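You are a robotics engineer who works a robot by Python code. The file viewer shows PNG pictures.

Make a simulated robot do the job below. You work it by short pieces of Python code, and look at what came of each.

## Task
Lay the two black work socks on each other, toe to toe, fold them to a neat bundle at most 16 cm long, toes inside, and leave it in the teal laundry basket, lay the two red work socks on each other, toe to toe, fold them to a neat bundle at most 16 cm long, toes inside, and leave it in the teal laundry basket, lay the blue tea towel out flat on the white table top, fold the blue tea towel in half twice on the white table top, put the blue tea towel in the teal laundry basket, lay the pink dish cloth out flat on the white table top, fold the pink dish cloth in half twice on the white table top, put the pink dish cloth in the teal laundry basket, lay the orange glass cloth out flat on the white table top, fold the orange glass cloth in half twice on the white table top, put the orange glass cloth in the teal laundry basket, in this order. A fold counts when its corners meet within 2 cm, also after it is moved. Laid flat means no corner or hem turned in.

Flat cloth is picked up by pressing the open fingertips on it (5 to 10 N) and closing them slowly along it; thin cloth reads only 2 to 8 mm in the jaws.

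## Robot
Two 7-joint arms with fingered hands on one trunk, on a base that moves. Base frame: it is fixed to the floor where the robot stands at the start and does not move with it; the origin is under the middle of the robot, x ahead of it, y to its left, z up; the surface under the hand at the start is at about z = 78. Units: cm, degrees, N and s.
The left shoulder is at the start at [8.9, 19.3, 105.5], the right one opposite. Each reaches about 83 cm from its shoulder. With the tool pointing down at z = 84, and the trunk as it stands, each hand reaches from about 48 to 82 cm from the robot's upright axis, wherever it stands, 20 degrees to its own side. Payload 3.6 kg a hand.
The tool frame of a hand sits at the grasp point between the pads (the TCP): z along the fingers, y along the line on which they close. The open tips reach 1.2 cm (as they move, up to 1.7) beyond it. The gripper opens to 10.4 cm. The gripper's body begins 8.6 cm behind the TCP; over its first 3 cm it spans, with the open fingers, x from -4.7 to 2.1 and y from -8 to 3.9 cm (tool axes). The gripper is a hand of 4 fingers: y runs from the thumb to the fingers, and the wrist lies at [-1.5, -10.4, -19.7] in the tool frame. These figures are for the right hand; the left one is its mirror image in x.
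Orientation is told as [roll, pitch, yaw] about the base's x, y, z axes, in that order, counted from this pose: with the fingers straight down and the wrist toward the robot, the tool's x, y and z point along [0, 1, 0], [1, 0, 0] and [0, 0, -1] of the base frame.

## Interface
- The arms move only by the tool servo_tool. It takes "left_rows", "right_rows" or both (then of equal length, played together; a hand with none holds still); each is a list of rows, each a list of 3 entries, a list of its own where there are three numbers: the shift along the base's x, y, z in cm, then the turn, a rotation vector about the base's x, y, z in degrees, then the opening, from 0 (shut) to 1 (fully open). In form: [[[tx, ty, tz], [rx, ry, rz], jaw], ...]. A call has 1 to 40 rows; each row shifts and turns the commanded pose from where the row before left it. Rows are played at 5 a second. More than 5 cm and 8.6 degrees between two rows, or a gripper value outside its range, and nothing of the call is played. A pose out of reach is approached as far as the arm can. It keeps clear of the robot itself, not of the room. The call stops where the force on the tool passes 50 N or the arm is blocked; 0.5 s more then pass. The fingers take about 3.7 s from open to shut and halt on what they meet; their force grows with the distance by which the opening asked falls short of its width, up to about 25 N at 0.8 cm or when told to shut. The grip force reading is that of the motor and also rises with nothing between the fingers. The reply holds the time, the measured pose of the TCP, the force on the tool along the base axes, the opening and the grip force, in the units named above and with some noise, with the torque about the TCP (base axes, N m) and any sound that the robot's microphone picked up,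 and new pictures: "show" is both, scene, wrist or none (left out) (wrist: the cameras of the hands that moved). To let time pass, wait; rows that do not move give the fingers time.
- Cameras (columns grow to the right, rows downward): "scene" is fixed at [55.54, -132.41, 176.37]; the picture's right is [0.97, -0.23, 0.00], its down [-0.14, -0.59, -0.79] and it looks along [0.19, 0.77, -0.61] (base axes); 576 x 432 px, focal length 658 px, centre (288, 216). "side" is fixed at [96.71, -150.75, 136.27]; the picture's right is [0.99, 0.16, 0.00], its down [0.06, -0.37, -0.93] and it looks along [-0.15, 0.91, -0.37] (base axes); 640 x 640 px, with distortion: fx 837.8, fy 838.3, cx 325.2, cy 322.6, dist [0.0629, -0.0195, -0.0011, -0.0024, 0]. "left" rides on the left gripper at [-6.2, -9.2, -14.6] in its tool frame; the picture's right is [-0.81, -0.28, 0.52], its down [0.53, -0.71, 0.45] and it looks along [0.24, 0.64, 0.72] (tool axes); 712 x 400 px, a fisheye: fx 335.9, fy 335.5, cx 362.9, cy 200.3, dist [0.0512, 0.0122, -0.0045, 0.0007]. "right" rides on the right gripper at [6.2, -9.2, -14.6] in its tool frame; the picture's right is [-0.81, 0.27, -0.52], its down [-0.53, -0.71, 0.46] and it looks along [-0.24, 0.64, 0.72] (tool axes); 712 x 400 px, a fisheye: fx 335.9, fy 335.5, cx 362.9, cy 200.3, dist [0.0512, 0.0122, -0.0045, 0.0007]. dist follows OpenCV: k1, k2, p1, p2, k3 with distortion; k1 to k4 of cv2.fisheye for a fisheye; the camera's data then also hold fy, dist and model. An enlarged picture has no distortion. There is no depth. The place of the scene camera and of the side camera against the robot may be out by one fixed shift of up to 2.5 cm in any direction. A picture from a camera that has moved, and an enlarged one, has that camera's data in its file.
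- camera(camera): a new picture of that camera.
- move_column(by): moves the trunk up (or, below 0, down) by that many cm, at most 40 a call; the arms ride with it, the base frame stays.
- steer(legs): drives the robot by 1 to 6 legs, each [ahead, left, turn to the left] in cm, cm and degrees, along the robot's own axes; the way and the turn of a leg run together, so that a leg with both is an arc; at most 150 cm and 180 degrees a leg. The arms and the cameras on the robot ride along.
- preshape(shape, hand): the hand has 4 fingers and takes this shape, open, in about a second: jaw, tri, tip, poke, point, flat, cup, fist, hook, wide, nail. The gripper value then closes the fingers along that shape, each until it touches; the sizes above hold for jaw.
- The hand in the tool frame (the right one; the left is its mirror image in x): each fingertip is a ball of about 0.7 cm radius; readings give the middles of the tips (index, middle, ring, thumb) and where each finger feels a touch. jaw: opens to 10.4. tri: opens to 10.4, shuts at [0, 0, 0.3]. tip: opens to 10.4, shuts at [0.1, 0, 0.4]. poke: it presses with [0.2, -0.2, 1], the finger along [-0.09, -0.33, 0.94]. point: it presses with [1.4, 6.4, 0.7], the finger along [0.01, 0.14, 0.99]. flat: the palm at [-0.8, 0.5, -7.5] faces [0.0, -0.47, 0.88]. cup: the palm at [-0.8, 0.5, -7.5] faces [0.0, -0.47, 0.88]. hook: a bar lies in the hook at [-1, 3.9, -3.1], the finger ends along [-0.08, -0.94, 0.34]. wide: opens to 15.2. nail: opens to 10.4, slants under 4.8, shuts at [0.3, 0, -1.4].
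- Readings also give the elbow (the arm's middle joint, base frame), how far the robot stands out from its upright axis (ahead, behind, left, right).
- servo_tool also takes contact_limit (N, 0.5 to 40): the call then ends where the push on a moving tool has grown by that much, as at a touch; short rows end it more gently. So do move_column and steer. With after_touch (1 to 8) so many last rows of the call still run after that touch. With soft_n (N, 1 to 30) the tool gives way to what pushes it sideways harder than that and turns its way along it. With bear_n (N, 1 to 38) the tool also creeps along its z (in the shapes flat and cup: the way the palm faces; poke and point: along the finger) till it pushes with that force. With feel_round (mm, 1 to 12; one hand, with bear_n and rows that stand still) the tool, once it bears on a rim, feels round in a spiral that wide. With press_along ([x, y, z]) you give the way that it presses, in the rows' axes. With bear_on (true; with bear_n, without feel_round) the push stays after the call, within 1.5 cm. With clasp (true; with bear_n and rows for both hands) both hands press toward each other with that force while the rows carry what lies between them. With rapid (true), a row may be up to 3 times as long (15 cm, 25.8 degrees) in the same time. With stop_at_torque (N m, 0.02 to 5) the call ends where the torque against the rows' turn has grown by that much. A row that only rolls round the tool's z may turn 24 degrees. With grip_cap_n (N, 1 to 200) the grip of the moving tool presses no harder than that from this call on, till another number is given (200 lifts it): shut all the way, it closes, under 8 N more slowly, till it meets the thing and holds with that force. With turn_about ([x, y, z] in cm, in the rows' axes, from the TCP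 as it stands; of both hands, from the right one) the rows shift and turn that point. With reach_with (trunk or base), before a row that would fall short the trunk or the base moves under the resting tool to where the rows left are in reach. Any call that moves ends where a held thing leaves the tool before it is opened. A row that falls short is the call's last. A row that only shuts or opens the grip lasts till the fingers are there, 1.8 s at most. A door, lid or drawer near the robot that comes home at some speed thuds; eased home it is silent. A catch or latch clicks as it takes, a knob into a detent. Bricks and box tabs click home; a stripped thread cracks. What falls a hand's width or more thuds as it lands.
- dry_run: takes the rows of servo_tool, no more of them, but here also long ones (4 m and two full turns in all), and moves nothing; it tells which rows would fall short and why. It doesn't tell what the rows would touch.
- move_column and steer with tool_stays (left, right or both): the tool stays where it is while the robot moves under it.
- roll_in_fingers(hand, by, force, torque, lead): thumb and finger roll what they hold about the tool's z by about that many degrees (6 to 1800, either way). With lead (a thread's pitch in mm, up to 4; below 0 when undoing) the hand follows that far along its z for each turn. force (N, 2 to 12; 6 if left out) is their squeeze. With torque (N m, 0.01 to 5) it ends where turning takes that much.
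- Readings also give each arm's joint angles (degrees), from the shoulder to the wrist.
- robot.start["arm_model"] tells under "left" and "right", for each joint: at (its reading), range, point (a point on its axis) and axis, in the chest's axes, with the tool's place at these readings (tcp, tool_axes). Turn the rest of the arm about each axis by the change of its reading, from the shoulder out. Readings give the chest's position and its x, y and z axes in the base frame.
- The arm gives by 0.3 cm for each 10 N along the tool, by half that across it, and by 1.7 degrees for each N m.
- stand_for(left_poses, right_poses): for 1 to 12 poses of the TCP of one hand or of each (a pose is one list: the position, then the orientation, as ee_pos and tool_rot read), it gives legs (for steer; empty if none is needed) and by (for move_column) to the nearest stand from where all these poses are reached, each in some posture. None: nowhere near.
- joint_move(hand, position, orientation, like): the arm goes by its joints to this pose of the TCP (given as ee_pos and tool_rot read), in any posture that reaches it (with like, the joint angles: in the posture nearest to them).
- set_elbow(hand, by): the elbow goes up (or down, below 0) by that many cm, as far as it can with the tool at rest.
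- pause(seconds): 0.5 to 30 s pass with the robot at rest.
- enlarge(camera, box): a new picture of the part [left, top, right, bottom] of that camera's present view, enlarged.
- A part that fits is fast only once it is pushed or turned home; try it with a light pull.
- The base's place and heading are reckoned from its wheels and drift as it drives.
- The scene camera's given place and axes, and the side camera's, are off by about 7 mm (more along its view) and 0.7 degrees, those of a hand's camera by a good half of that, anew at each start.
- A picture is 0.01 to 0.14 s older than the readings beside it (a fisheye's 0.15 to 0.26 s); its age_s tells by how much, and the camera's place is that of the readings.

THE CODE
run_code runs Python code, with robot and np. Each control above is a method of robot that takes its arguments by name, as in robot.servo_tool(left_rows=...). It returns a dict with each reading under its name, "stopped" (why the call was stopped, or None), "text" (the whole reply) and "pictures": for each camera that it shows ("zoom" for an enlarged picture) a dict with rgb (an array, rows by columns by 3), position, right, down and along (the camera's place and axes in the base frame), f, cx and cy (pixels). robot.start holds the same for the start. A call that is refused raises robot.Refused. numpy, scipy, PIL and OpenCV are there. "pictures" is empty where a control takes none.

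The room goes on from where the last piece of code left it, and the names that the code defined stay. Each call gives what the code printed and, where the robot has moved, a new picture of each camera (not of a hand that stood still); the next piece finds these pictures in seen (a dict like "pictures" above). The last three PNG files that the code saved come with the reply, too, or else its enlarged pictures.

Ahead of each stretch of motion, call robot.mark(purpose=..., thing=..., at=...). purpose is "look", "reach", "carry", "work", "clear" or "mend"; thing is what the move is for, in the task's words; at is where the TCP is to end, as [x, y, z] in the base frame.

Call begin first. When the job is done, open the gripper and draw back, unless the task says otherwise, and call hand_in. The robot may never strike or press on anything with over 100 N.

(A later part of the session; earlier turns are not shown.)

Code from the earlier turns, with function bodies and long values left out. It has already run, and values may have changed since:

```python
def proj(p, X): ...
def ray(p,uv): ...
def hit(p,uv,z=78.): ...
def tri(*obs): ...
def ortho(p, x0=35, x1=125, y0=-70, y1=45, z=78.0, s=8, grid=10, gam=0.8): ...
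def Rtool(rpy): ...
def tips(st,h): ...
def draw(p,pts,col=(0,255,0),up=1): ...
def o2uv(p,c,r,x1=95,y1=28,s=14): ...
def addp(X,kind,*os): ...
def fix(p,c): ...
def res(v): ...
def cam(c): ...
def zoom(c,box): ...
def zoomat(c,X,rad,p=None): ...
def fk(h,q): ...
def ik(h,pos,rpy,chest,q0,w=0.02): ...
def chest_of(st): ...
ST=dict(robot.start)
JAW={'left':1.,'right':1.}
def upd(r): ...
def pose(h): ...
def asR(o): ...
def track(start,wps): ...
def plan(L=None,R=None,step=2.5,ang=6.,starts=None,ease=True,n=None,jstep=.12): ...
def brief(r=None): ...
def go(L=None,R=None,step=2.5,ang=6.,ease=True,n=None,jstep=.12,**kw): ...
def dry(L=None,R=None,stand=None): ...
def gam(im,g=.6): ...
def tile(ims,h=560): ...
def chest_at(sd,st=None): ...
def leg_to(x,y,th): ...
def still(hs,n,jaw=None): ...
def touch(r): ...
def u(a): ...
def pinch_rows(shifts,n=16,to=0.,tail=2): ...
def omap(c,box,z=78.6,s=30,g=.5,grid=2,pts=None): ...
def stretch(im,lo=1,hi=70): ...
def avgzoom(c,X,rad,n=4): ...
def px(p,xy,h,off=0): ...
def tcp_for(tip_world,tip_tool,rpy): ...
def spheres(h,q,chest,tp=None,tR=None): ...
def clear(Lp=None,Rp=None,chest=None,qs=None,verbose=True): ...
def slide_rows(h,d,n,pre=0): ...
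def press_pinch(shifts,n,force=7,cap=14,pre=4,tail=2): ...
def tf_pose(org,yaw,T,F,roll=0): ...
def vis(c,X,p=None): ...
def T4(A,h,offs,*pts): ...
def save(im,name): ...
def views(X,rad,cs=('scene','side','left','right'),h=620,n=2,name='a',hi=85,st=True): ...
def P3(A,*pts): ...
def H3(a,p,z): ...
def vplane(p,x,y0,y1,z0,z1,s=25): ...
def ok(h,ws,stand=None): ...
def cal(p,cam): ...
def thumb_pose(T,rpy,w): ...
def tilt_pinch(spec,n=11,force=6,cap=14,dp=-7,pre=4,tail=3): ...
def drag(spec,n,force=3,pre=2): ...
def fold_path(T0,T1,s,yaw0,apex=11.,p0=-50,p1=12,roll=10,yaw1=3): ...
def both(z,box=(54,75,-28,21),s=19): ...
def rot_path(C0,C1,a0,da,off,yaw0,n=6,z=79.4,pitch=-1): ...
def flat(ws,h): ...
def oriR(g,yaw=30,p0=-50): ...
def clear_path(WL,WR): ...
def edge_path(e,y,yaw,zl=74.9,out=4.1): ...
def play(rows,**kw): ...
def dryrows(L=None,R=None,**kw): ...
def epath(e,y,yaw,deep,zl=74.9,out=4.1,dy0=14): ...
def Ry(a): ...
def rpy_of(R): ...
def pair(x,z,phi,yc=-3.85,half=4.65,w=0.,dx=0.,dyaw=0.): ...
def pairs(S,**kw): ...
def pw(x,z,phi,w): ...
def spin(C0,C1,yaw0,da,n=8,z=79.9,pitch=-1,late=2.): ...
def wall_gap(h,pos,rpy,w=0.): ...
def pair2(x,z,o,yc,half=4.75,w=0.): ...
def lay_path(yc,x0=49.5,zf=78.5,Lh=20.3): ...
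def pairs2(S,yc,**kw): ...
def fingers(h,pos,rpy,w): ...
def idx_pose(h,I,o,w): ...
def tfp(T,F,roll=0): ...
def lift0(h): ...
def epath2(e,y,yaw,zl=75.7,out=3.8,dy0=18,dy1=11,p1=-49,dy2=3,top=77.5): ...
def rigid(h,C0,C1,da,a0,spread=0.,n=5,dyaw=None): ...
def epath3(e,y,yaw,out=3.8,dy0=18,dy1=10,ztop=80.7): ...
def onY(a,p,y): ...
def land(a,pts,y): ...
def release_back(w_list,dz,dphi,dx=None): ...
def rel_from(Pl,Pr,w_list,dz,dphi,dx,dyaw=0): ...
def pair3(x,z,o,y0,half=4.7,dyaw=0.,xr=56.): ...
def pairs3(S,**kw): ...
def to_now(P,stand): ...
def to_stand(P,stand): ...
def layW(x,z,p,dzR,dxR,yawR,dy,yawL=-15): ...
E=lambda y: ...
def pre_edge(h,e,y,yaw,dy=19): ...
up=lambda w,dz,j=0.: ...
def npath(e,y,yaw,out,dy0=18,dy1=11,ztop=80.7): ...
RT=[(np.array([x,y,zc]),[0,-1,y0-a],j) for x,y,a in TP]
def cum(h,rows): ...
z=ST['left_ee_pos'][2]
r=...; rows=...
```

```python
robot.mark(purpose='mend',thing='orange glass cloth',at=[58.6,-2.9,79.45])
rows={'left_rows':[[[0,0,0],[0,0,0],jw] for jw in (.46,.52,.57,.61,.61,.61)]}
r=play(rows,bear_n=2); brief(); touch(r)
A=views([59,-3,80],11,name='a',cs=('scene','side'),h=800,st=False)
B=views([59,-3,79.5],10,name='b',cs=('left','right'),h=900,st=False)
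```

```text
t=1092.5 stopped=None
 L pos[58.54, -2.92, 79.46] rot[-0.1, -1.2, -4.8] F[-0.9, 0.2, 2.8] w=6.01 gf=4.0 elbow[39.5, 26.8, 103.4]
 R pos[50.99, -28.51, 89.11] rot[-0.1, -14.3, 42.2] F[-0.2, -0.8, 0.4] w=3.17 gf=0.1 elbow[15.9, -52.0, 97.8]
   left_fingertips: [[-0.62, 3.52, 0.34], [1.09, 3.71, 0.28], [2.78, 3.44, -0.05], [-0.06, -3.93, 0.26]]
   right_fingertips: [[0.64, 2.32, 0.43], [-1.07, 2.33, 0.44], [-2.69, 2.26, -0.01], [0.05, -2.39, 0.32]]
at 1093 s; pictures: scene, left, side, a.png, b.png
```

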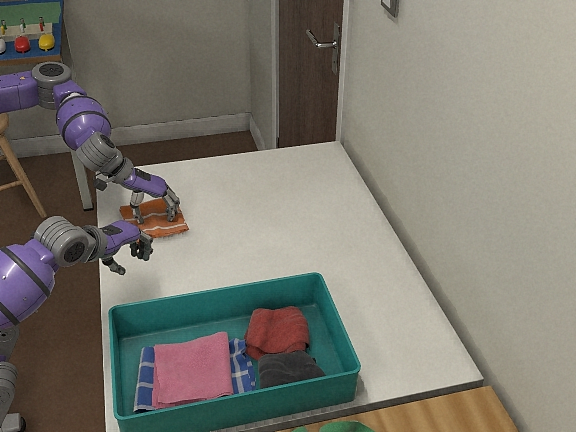

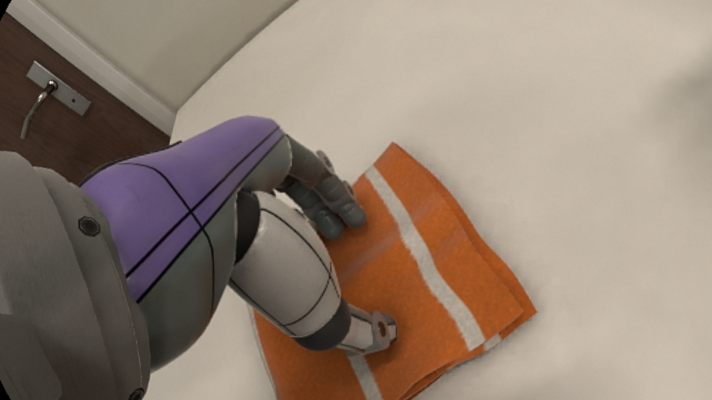

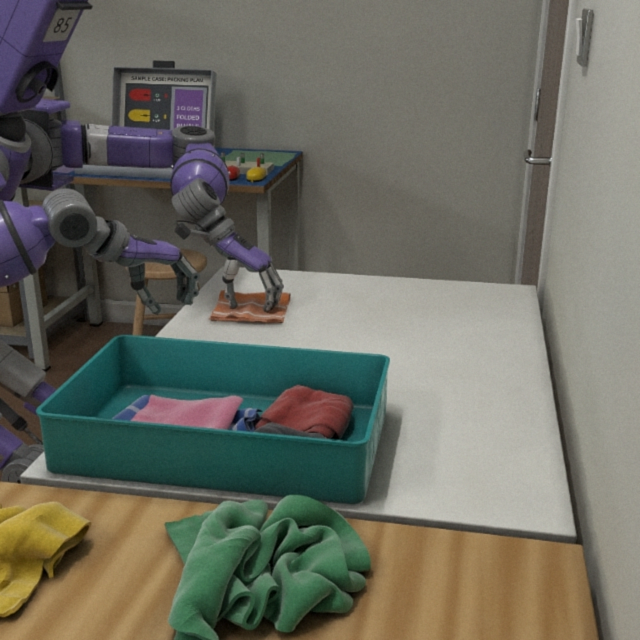

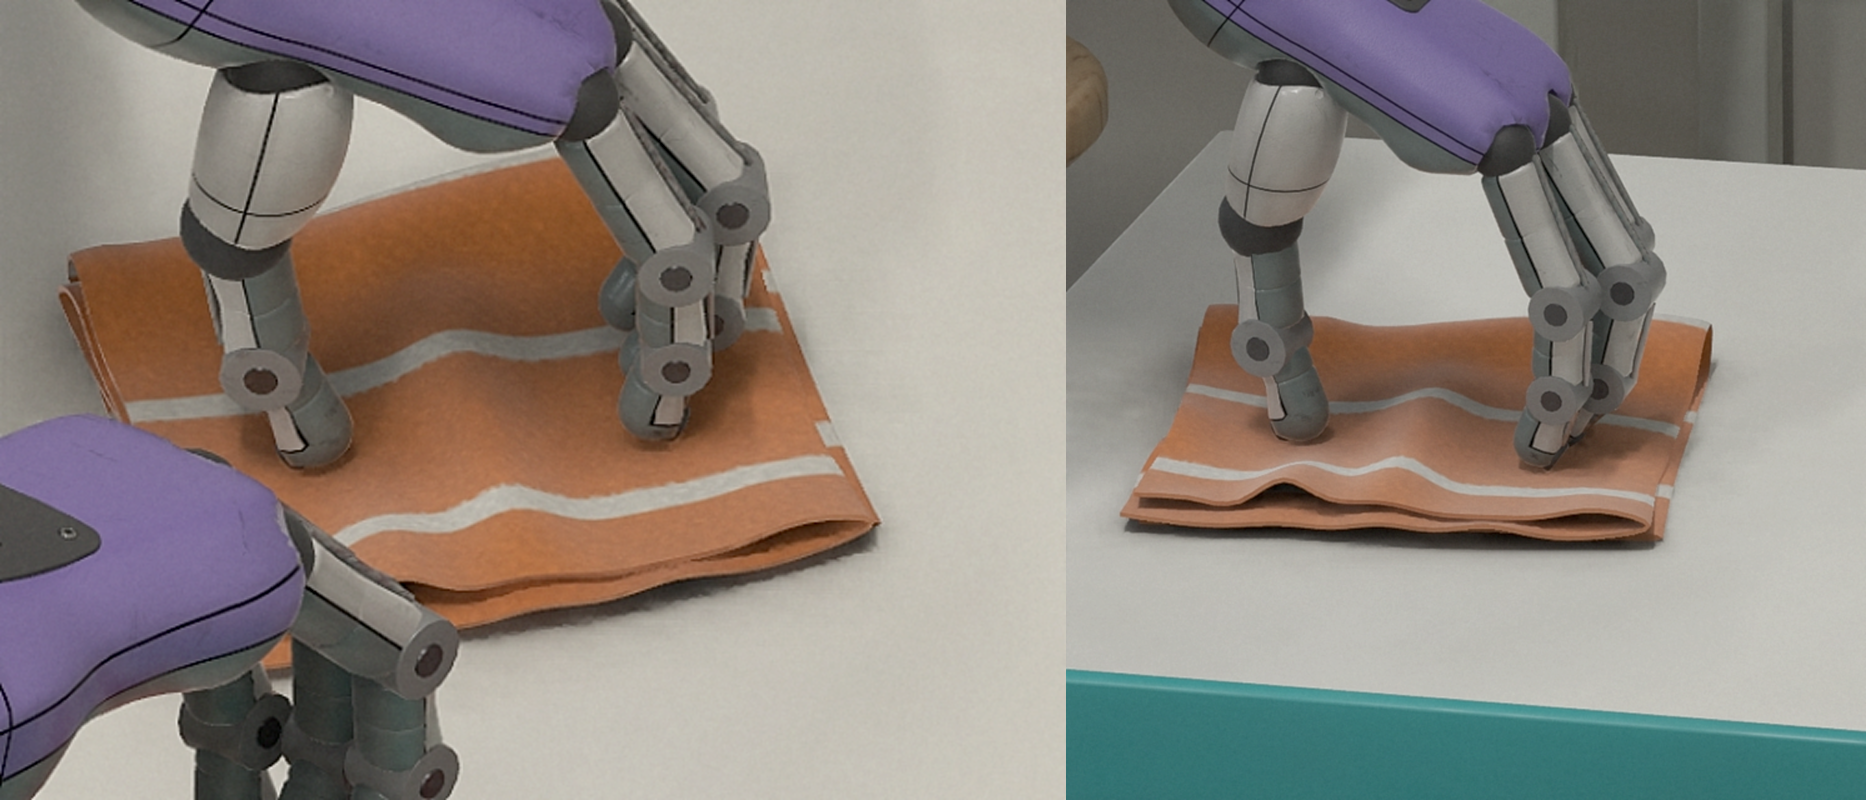

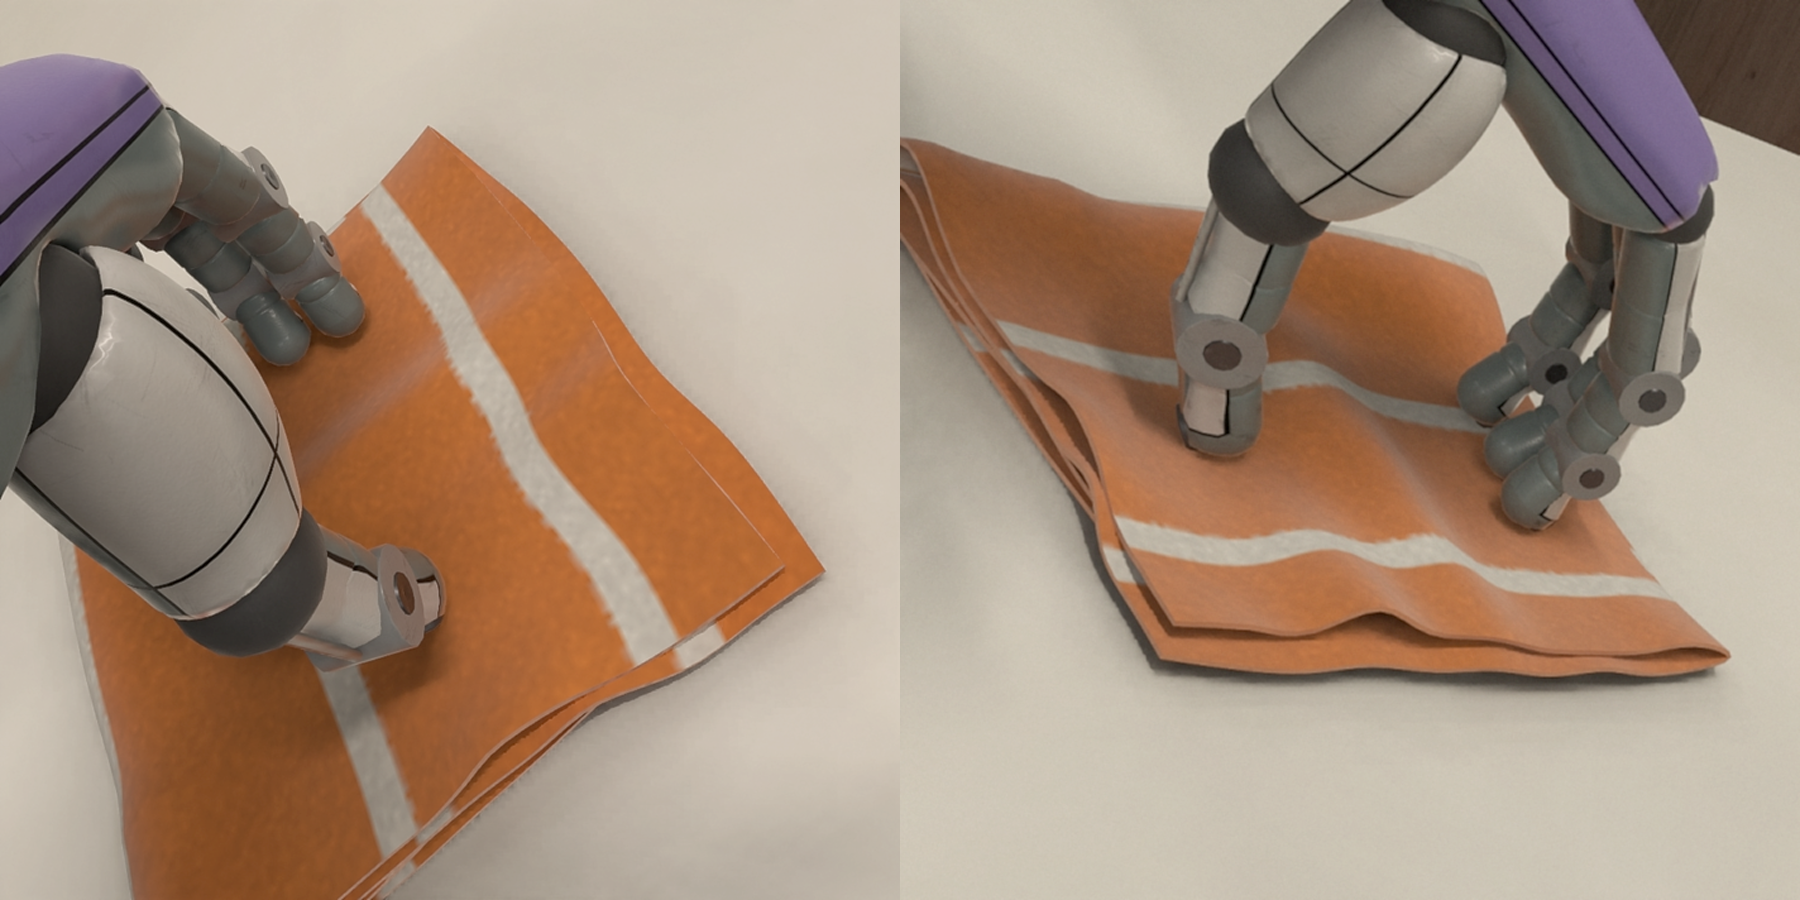

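```python
robot.mark(purpose='carry',thing='orange glass cloth',at=[47.3,-2.8,79.5])
rows=plan(L=flat(RT[3:4],'left'),step=1.,ang=6)
print([x[2] for x in rows['left_rows']][:3])
r=play(rows,bear_n=2.2); brief(); touch(r)
if ST['left_grip_width']>5.6:
    rows=plan(L=flat(RT[4:6],'left'),step=1.,ang=6)
    r=play(rows,bear_n=2.2); brief(); touch(r)
A=views([53,-3,80],12,name='a',cs=('scene','side'),h=800,st=False)
save(both(79.2,box=(40,64,-15,9),s=34),'c')
```

```text
[0.61, 0.61, 0.61]
t=1095.3 stopped=None
 L pos[56.52, -2.92, 79.46] rot[0.1, -1.0, -50.2] F[0.2, 0.1, 2.4] w=4.64 gf=0.7 elbow[37.4, 31.5, 104.0]
 R pos[51.0, -28.51, 89.11] rot[-0.1, -14.3, 42.2] F[-0.3, -0.7, 0.5] w=3.17 gf=0.2 elbow[15.9, -52.0, 97.8]
   left_fingertips: [[-0.6, 2.82, 0.41], [1.05, 2.89, 0.49], [2.78, 2.28, -0.04], [-0.03, -3.23, 0.32]]
   right_fingertips: [[0.64, 2.32, 0.43], [-1.07, 2.33, 0.44], [-2.69, 2.26, -0.01], [0.05, -2.39, 0.32]]
at 1095 s; pictures: scene, left, side, a.png, c.png
```

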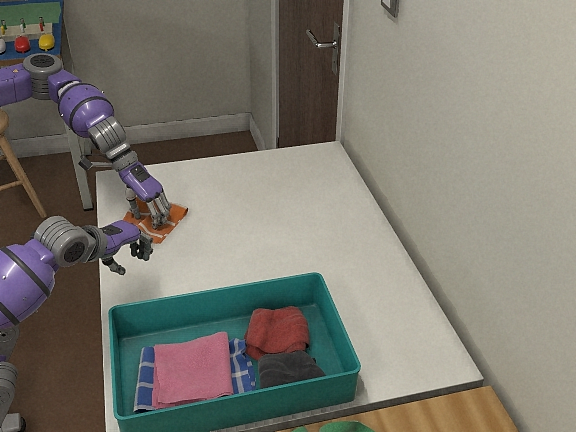

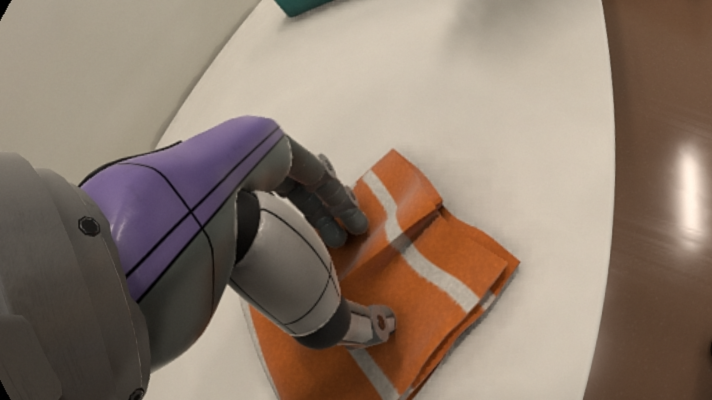

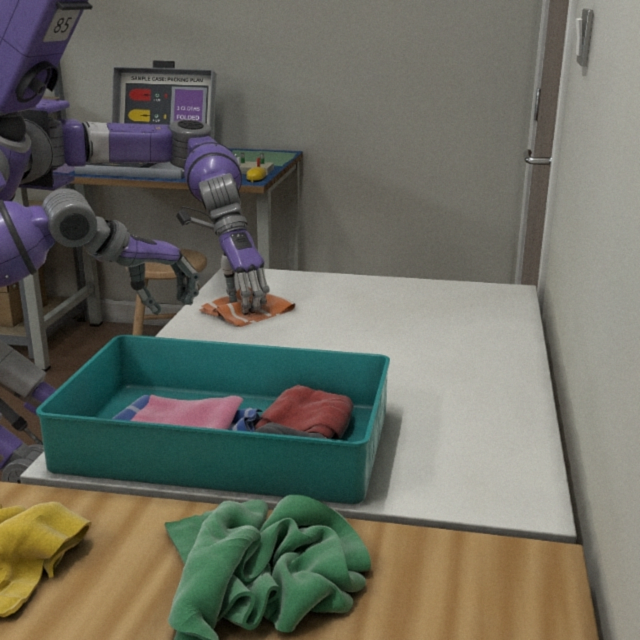

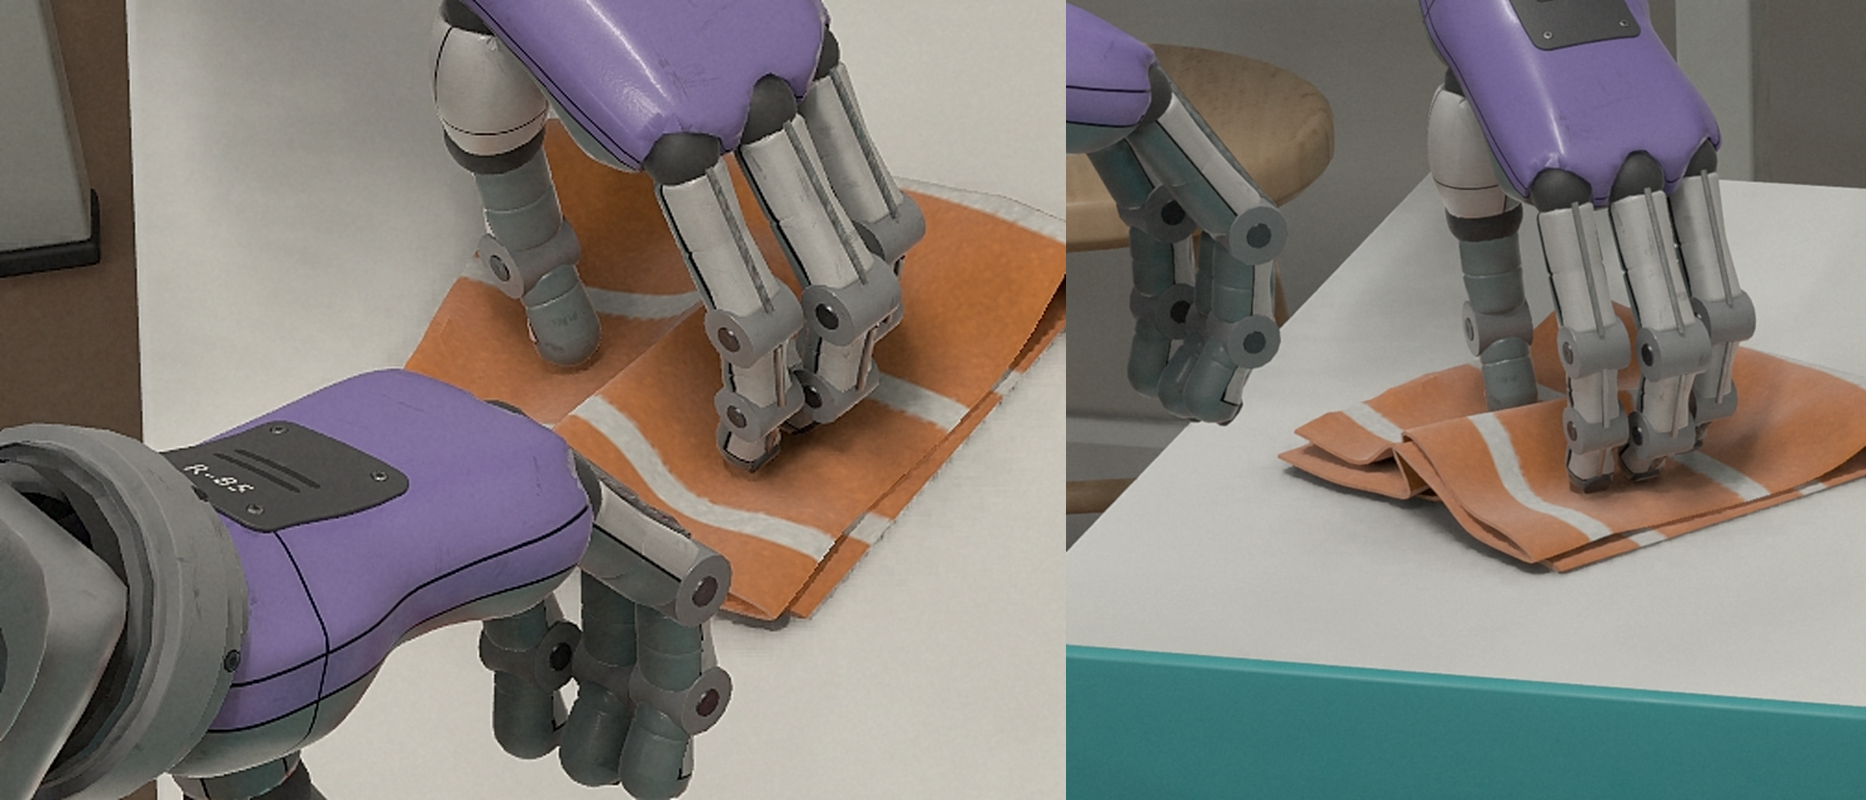

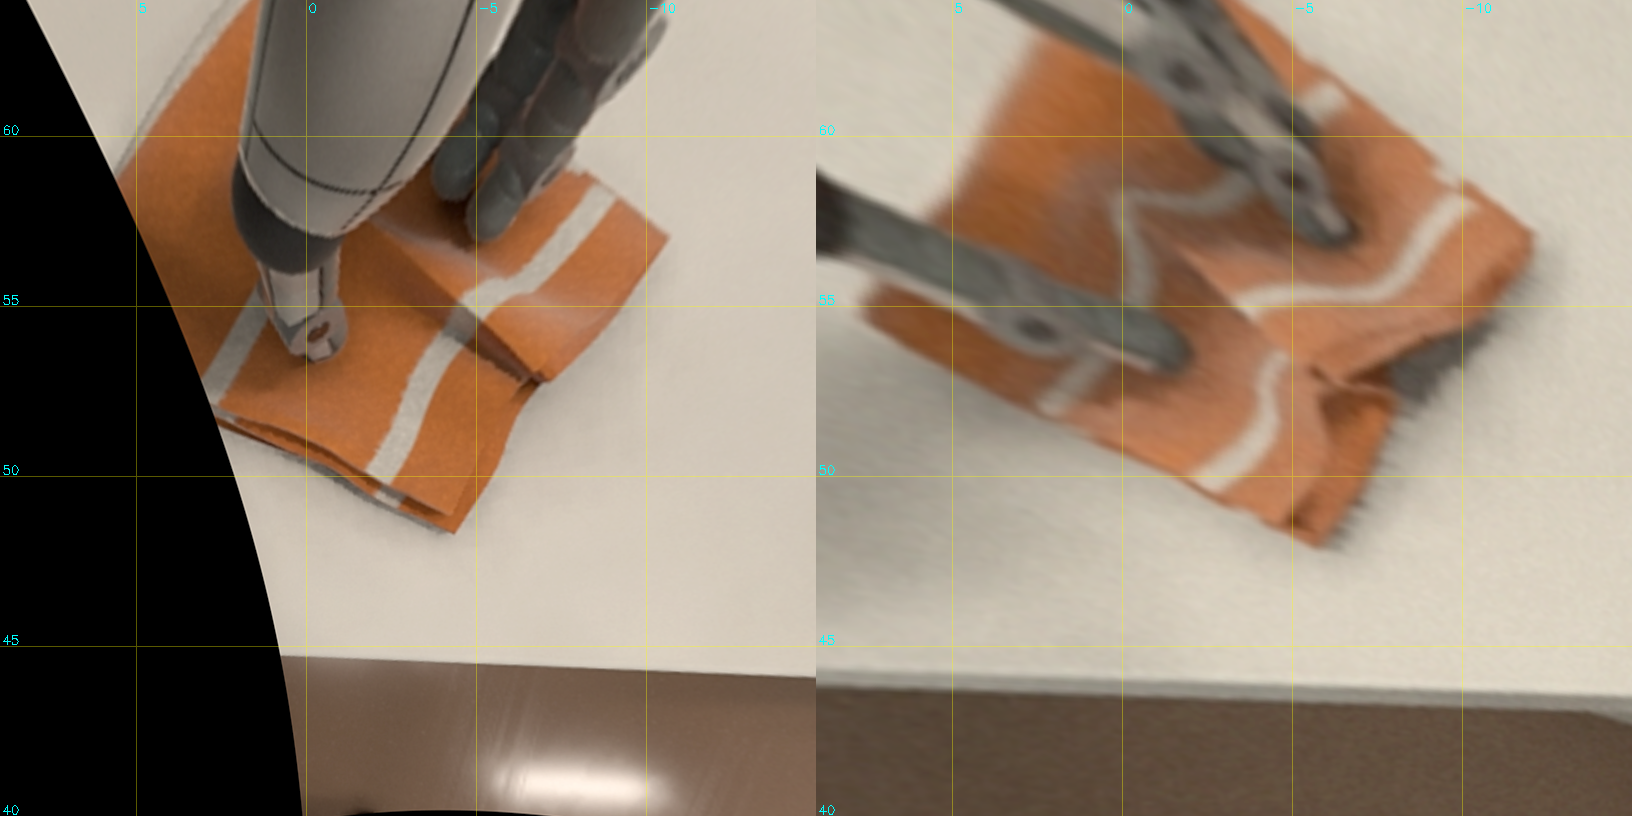

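```python
rows=plan(L=flat(RT[4:6],'left'),step=1.,ang=6)
N=len(rows['left_rows'])
for k,x in enumerate(rows['left_rows']): x[2]=round(.50+(.625-.50)*(k+1)/N,3)
print(N,[x[2] for x in rows['left_rows']])
r=play(rows,bear_n=2.2); brief(); touch(r)
A=views([52,-3,80],12,name='a',cs=('scene','side'),h=800,st=False)
save(both(79.2,box=(40,64,-15,9),s=34),'c')
B=views([50,-3,79.5],10,name='b',cs=('left','right'),h=900,st=False)
```

```text
10 [0.512, 0.525, 0.537, 0.55, 0.562, 0.575, 0.588, 0.6, 0.613, 0.625]
t=1097.8 stopped=None
 L pos[50.48, -2.85, 79.48] rot[0.0, -0.9, -93.9] F[0.5, -0.3, 2.6] w=6.57 gf=0.1 elbow[36.9, 31.9, 101.6]
 R pos[51.01, -28.52, 89.1] rot[-0.1, -14.3, 42.2] F[0.0, -0.6, 0.4] w=3.17 gf=0.0 elbow[15.9, -52.0, 97.8]
   left_fingertips: [[-0.57, 3.9, 0.42], [1.16, 3.86, 0.4], [2.82, 3.94, 0.08], [0.09, -3.97, 0.24]]
   right_fingertips: [[0.64, 2.32, 0.43], [-1.07, 2.33, 0.44], [-2.69, 2.26, -0.01], [0.05, -2.39, 0.32]]
at 1098 s; pictures: scene, left, side, a.png, c.png, b.png
```

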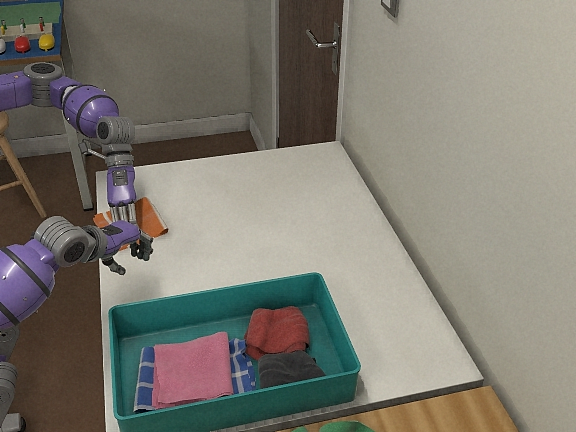

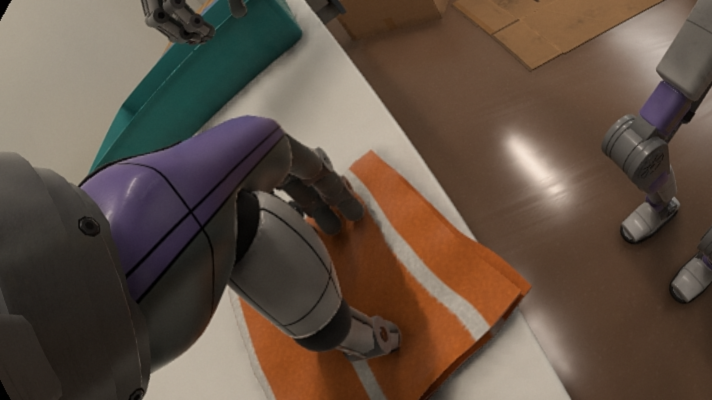

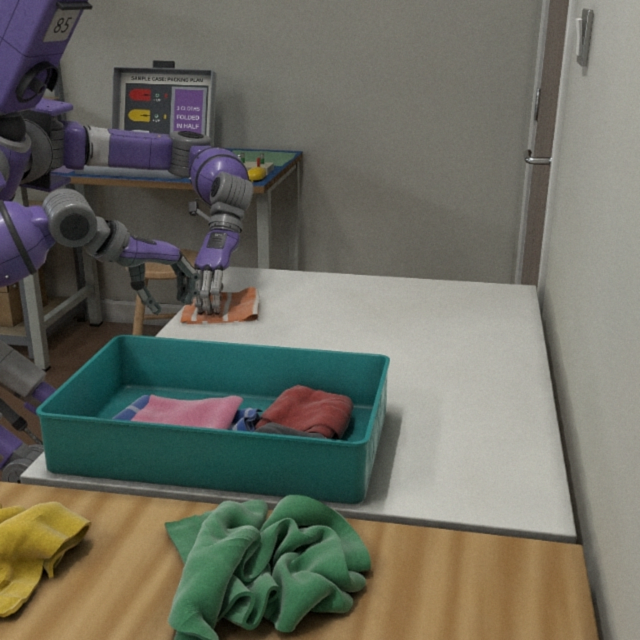

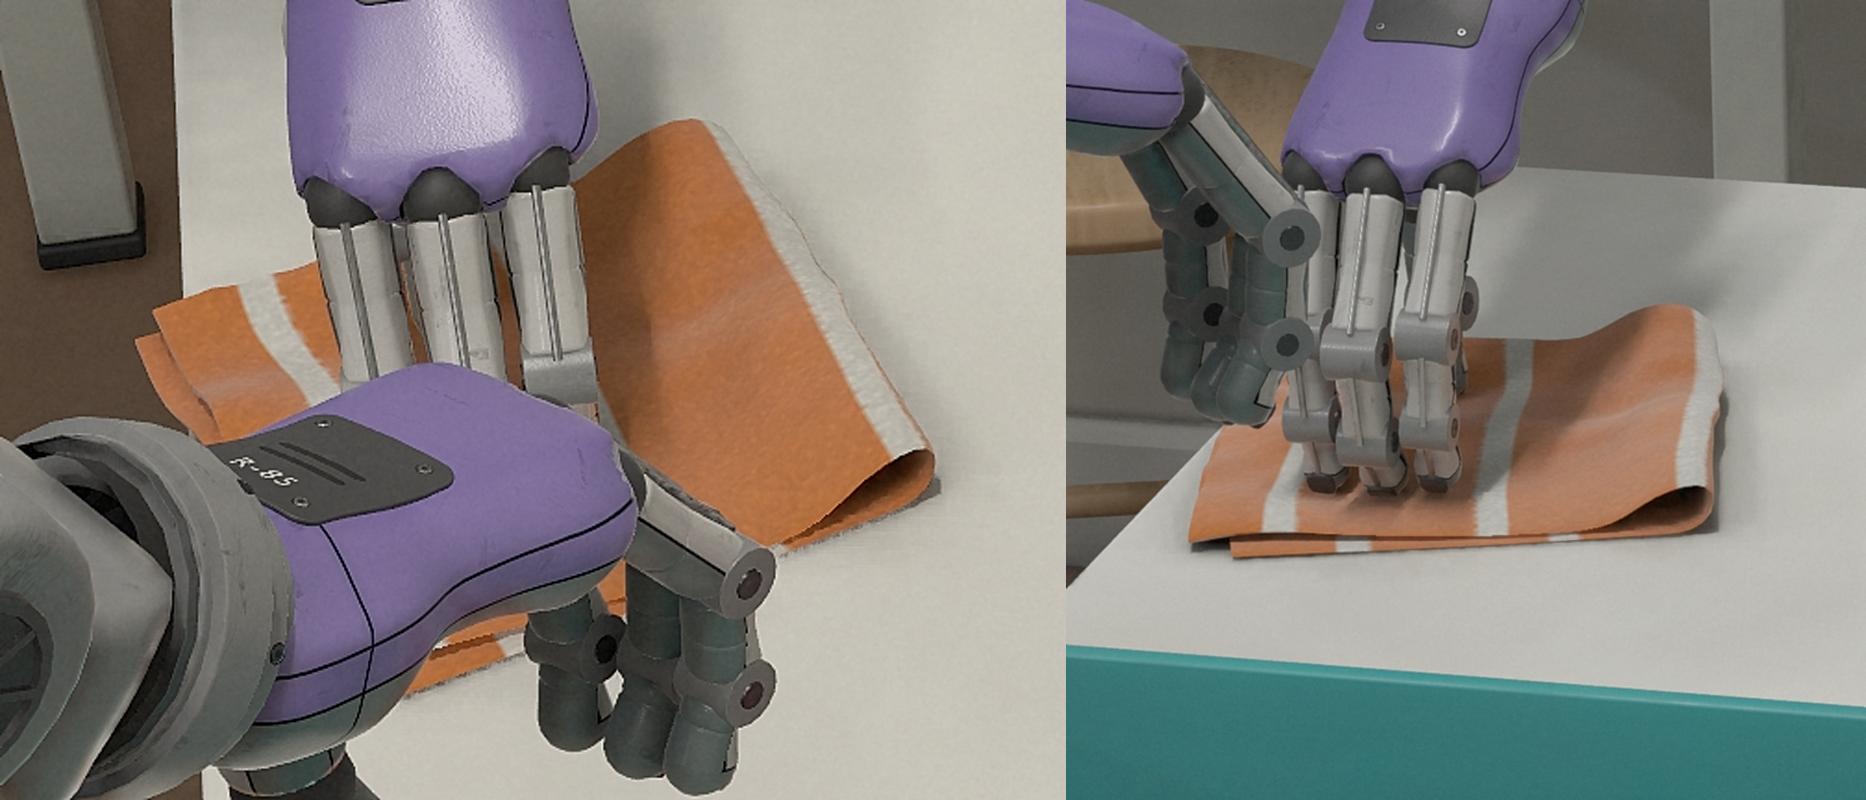

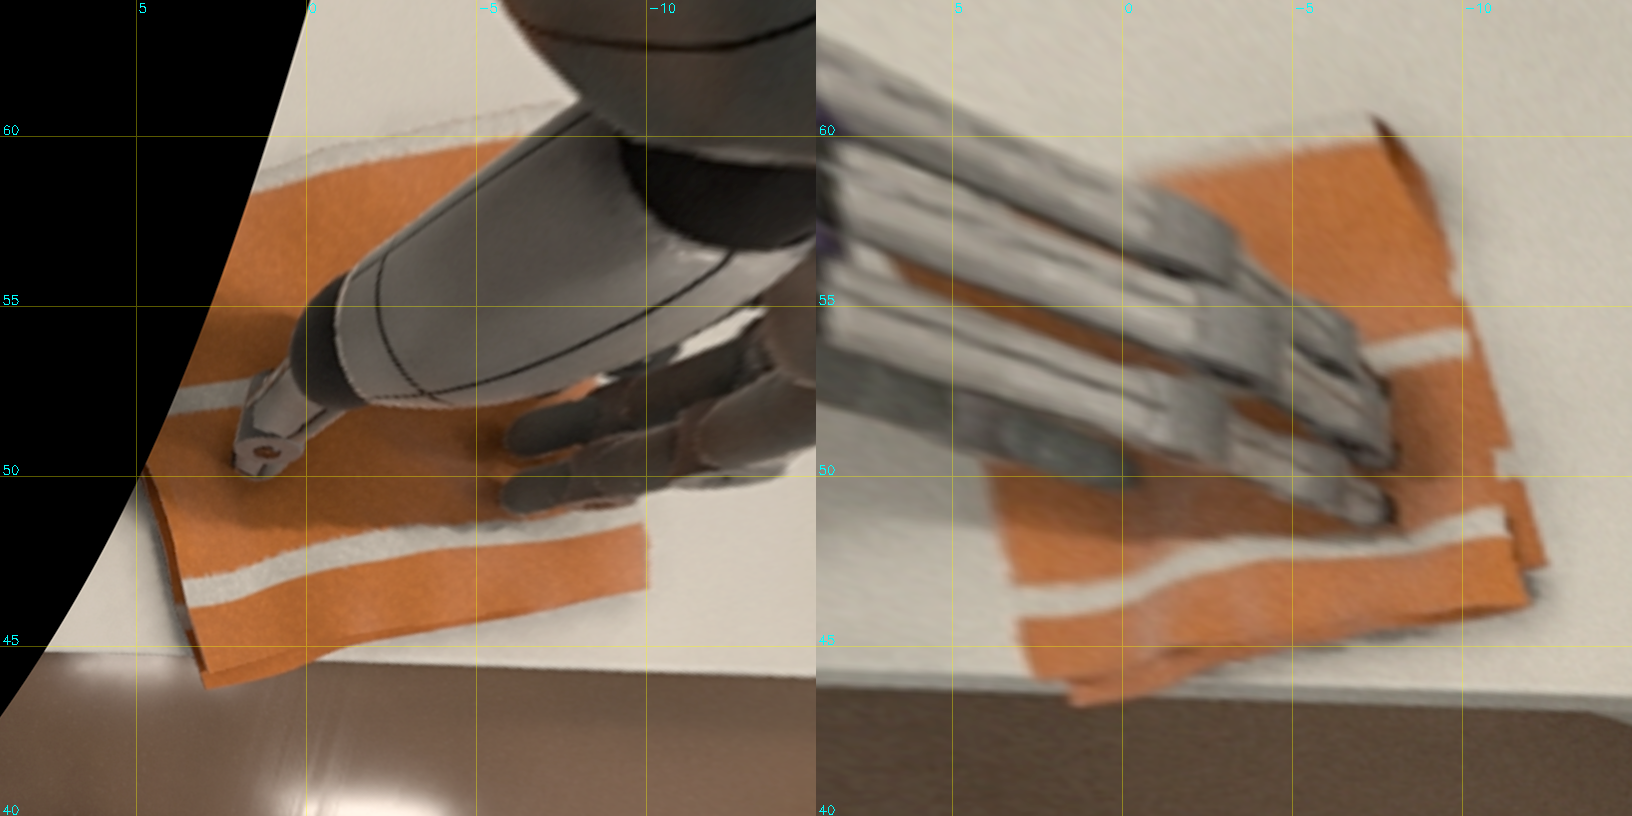

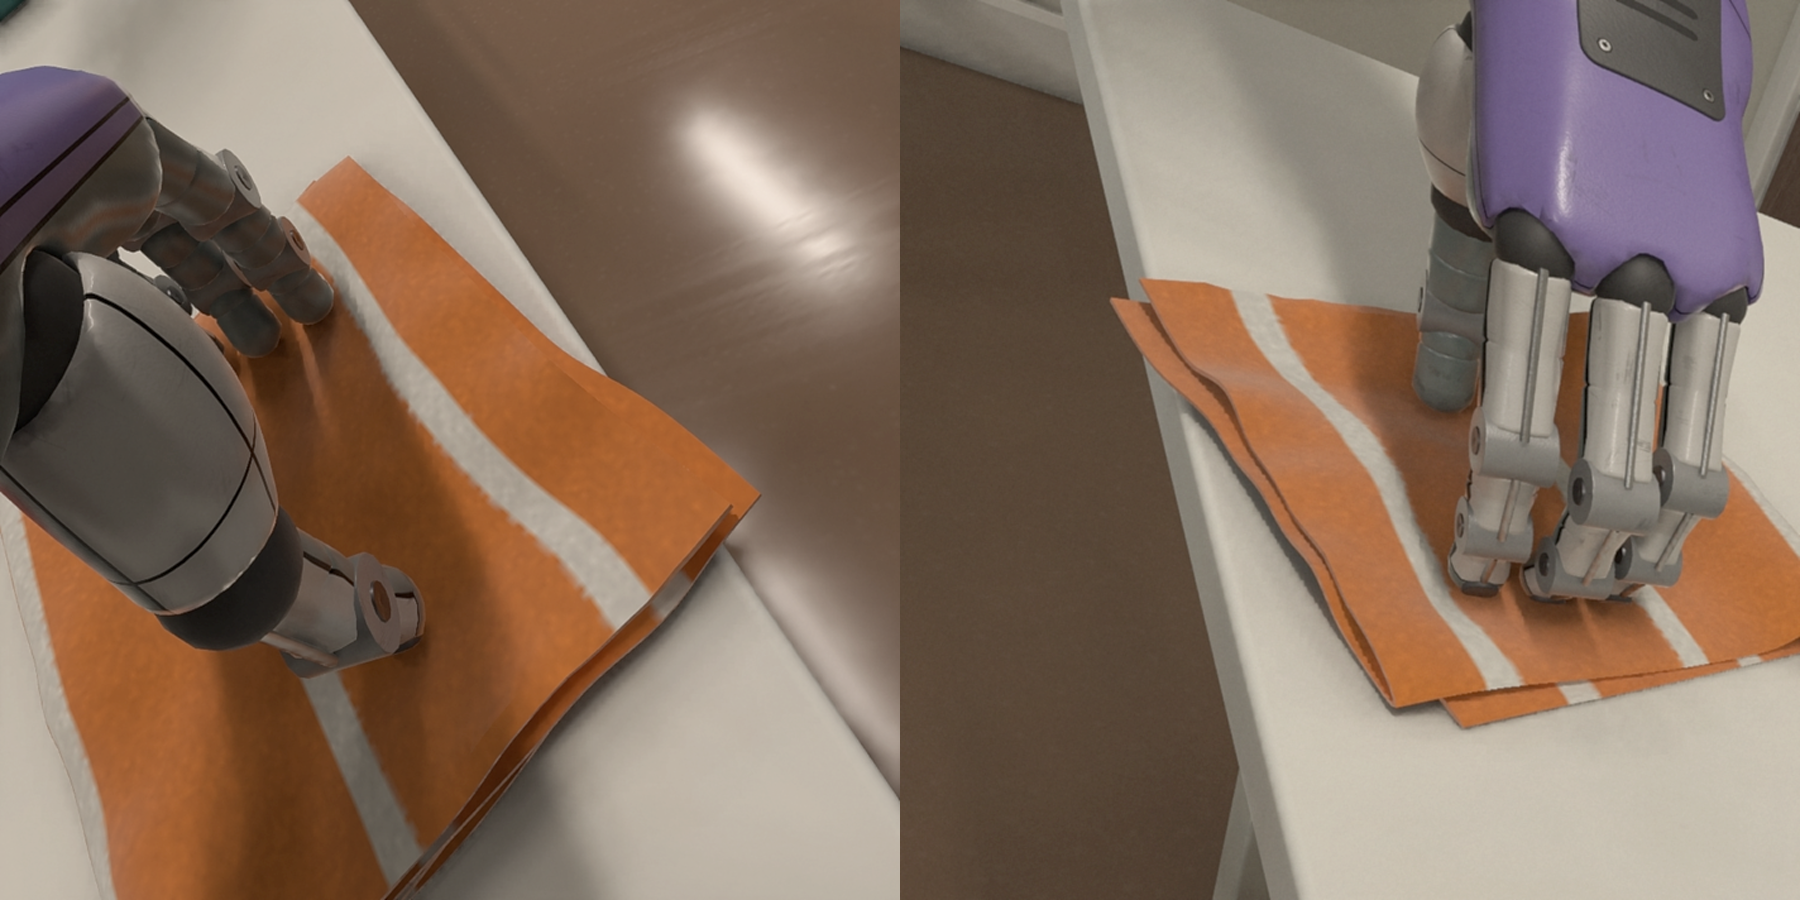

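```python
B=views([45.5,3.3,78.8],3.5,name='b',cs=('left','right','scene'),h=620,st=True,hi=95)
C=views([47.5,-10,78.8],3.5,name='c',cs=('left','right','side','scene'),h=620,st=False)
```

```text
at 1098 s; pictures: b.png, c.png
```

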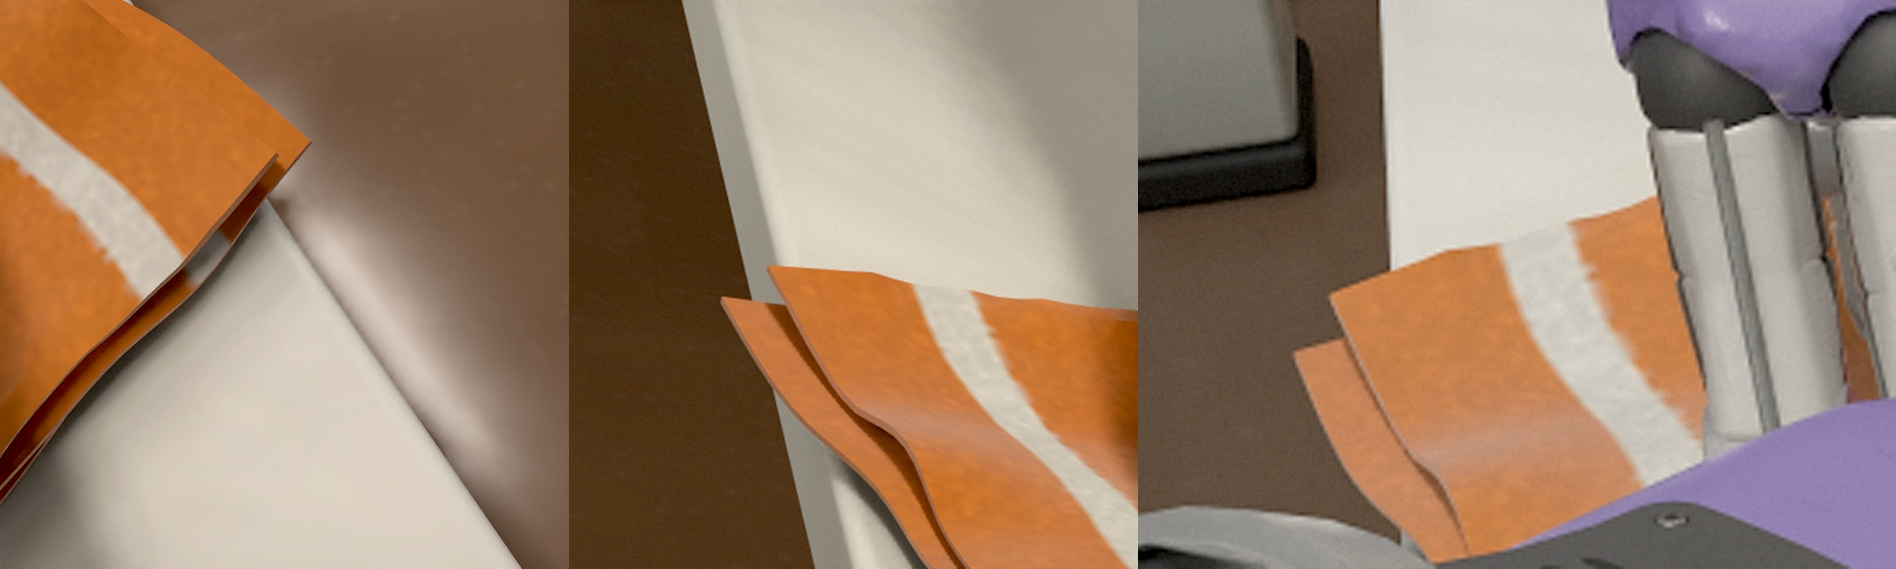

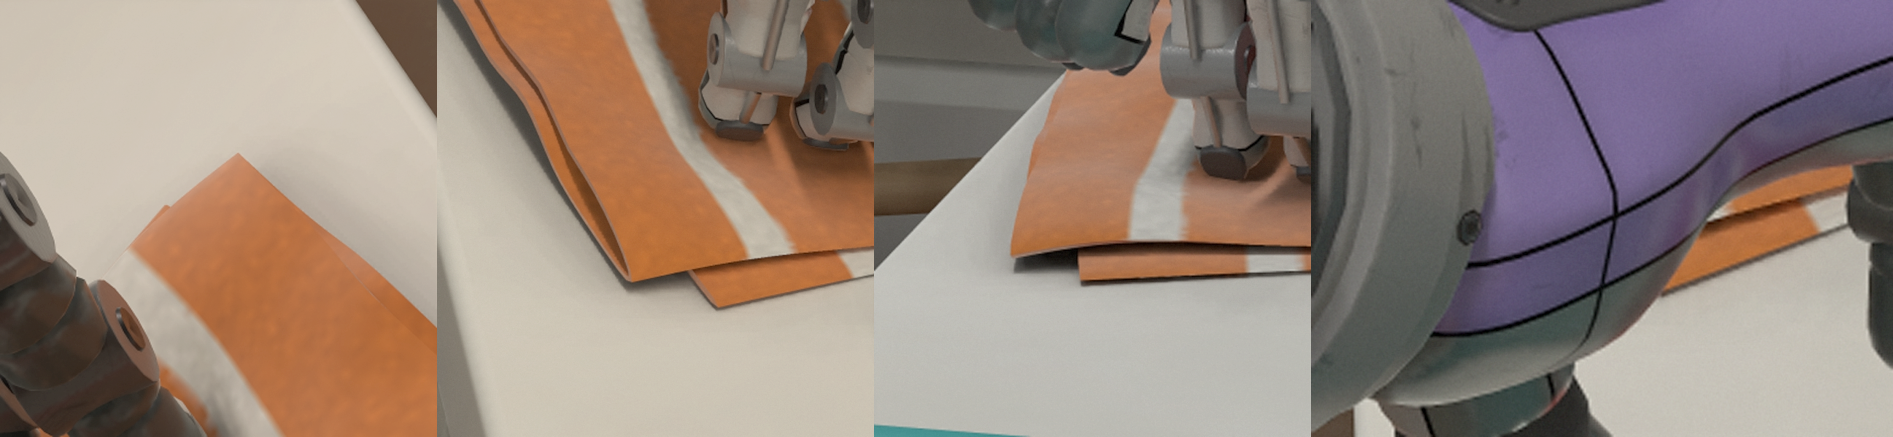

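```python
rows=plan(L=flat([((48.9,-3.1,0),[0,-1,-104.5]),((46.8,-3.3,0),[0,-1,-108])],'left'),step=.8,ang=4,ease=False)
N=len(rows['left_rows'])
for k,x in enumerate(rows['left_rows']): x[2]=round(.625+.018*(k+1)/N,3)
d=robot.dry_run(**rows)['text']; print(N,d[:22])
if 'every row' in d:
    r=play(rows,bear_n=2.2); brief(); touch(r)
A=views([49,-3,80],12,name='a',cs=('scene','side'),h=800,st=False)
save(both(78.9,box=(38,62,-15,9),s=34),'c')
B=views([44,-3,78.5],9,name='b',cs=('left','right'),h=900,st=False)
```

```text
6 every row is in reach

t=1099.7 stopped=None
 L pos[46.85, -3.27, 79.47] rot[0.1, -0.9, -107.7] F[0.9, 0.4, 2.9] w=6.88 gf=6.9 elbow[37.0, 31.5, 100.8]
 R pos[51.01, -28.51, 89.1] rot[-0.1, -14.3, 42.2] F[-0.1, -0.6, 0.4] w=3.17 gf=0.1 elbow[15.9, -52.0, 97.8]
   left_fingertips: [[-0.59, 3.95, 0.43], [1.16, 4.16, 0.35], [2.82, 3.94, 0.08], [0.09, -4.09, 0.33]]
   right_fingertips: [[0.64, 2.32, 0.43], [-1.07, 2.33, 0.44], [-2.69, 2.26, -0.01], [0.05, -2.39, 0.32]]
at 1100 s; pictures: scene, left, side, a.png, c.png, b.png
```

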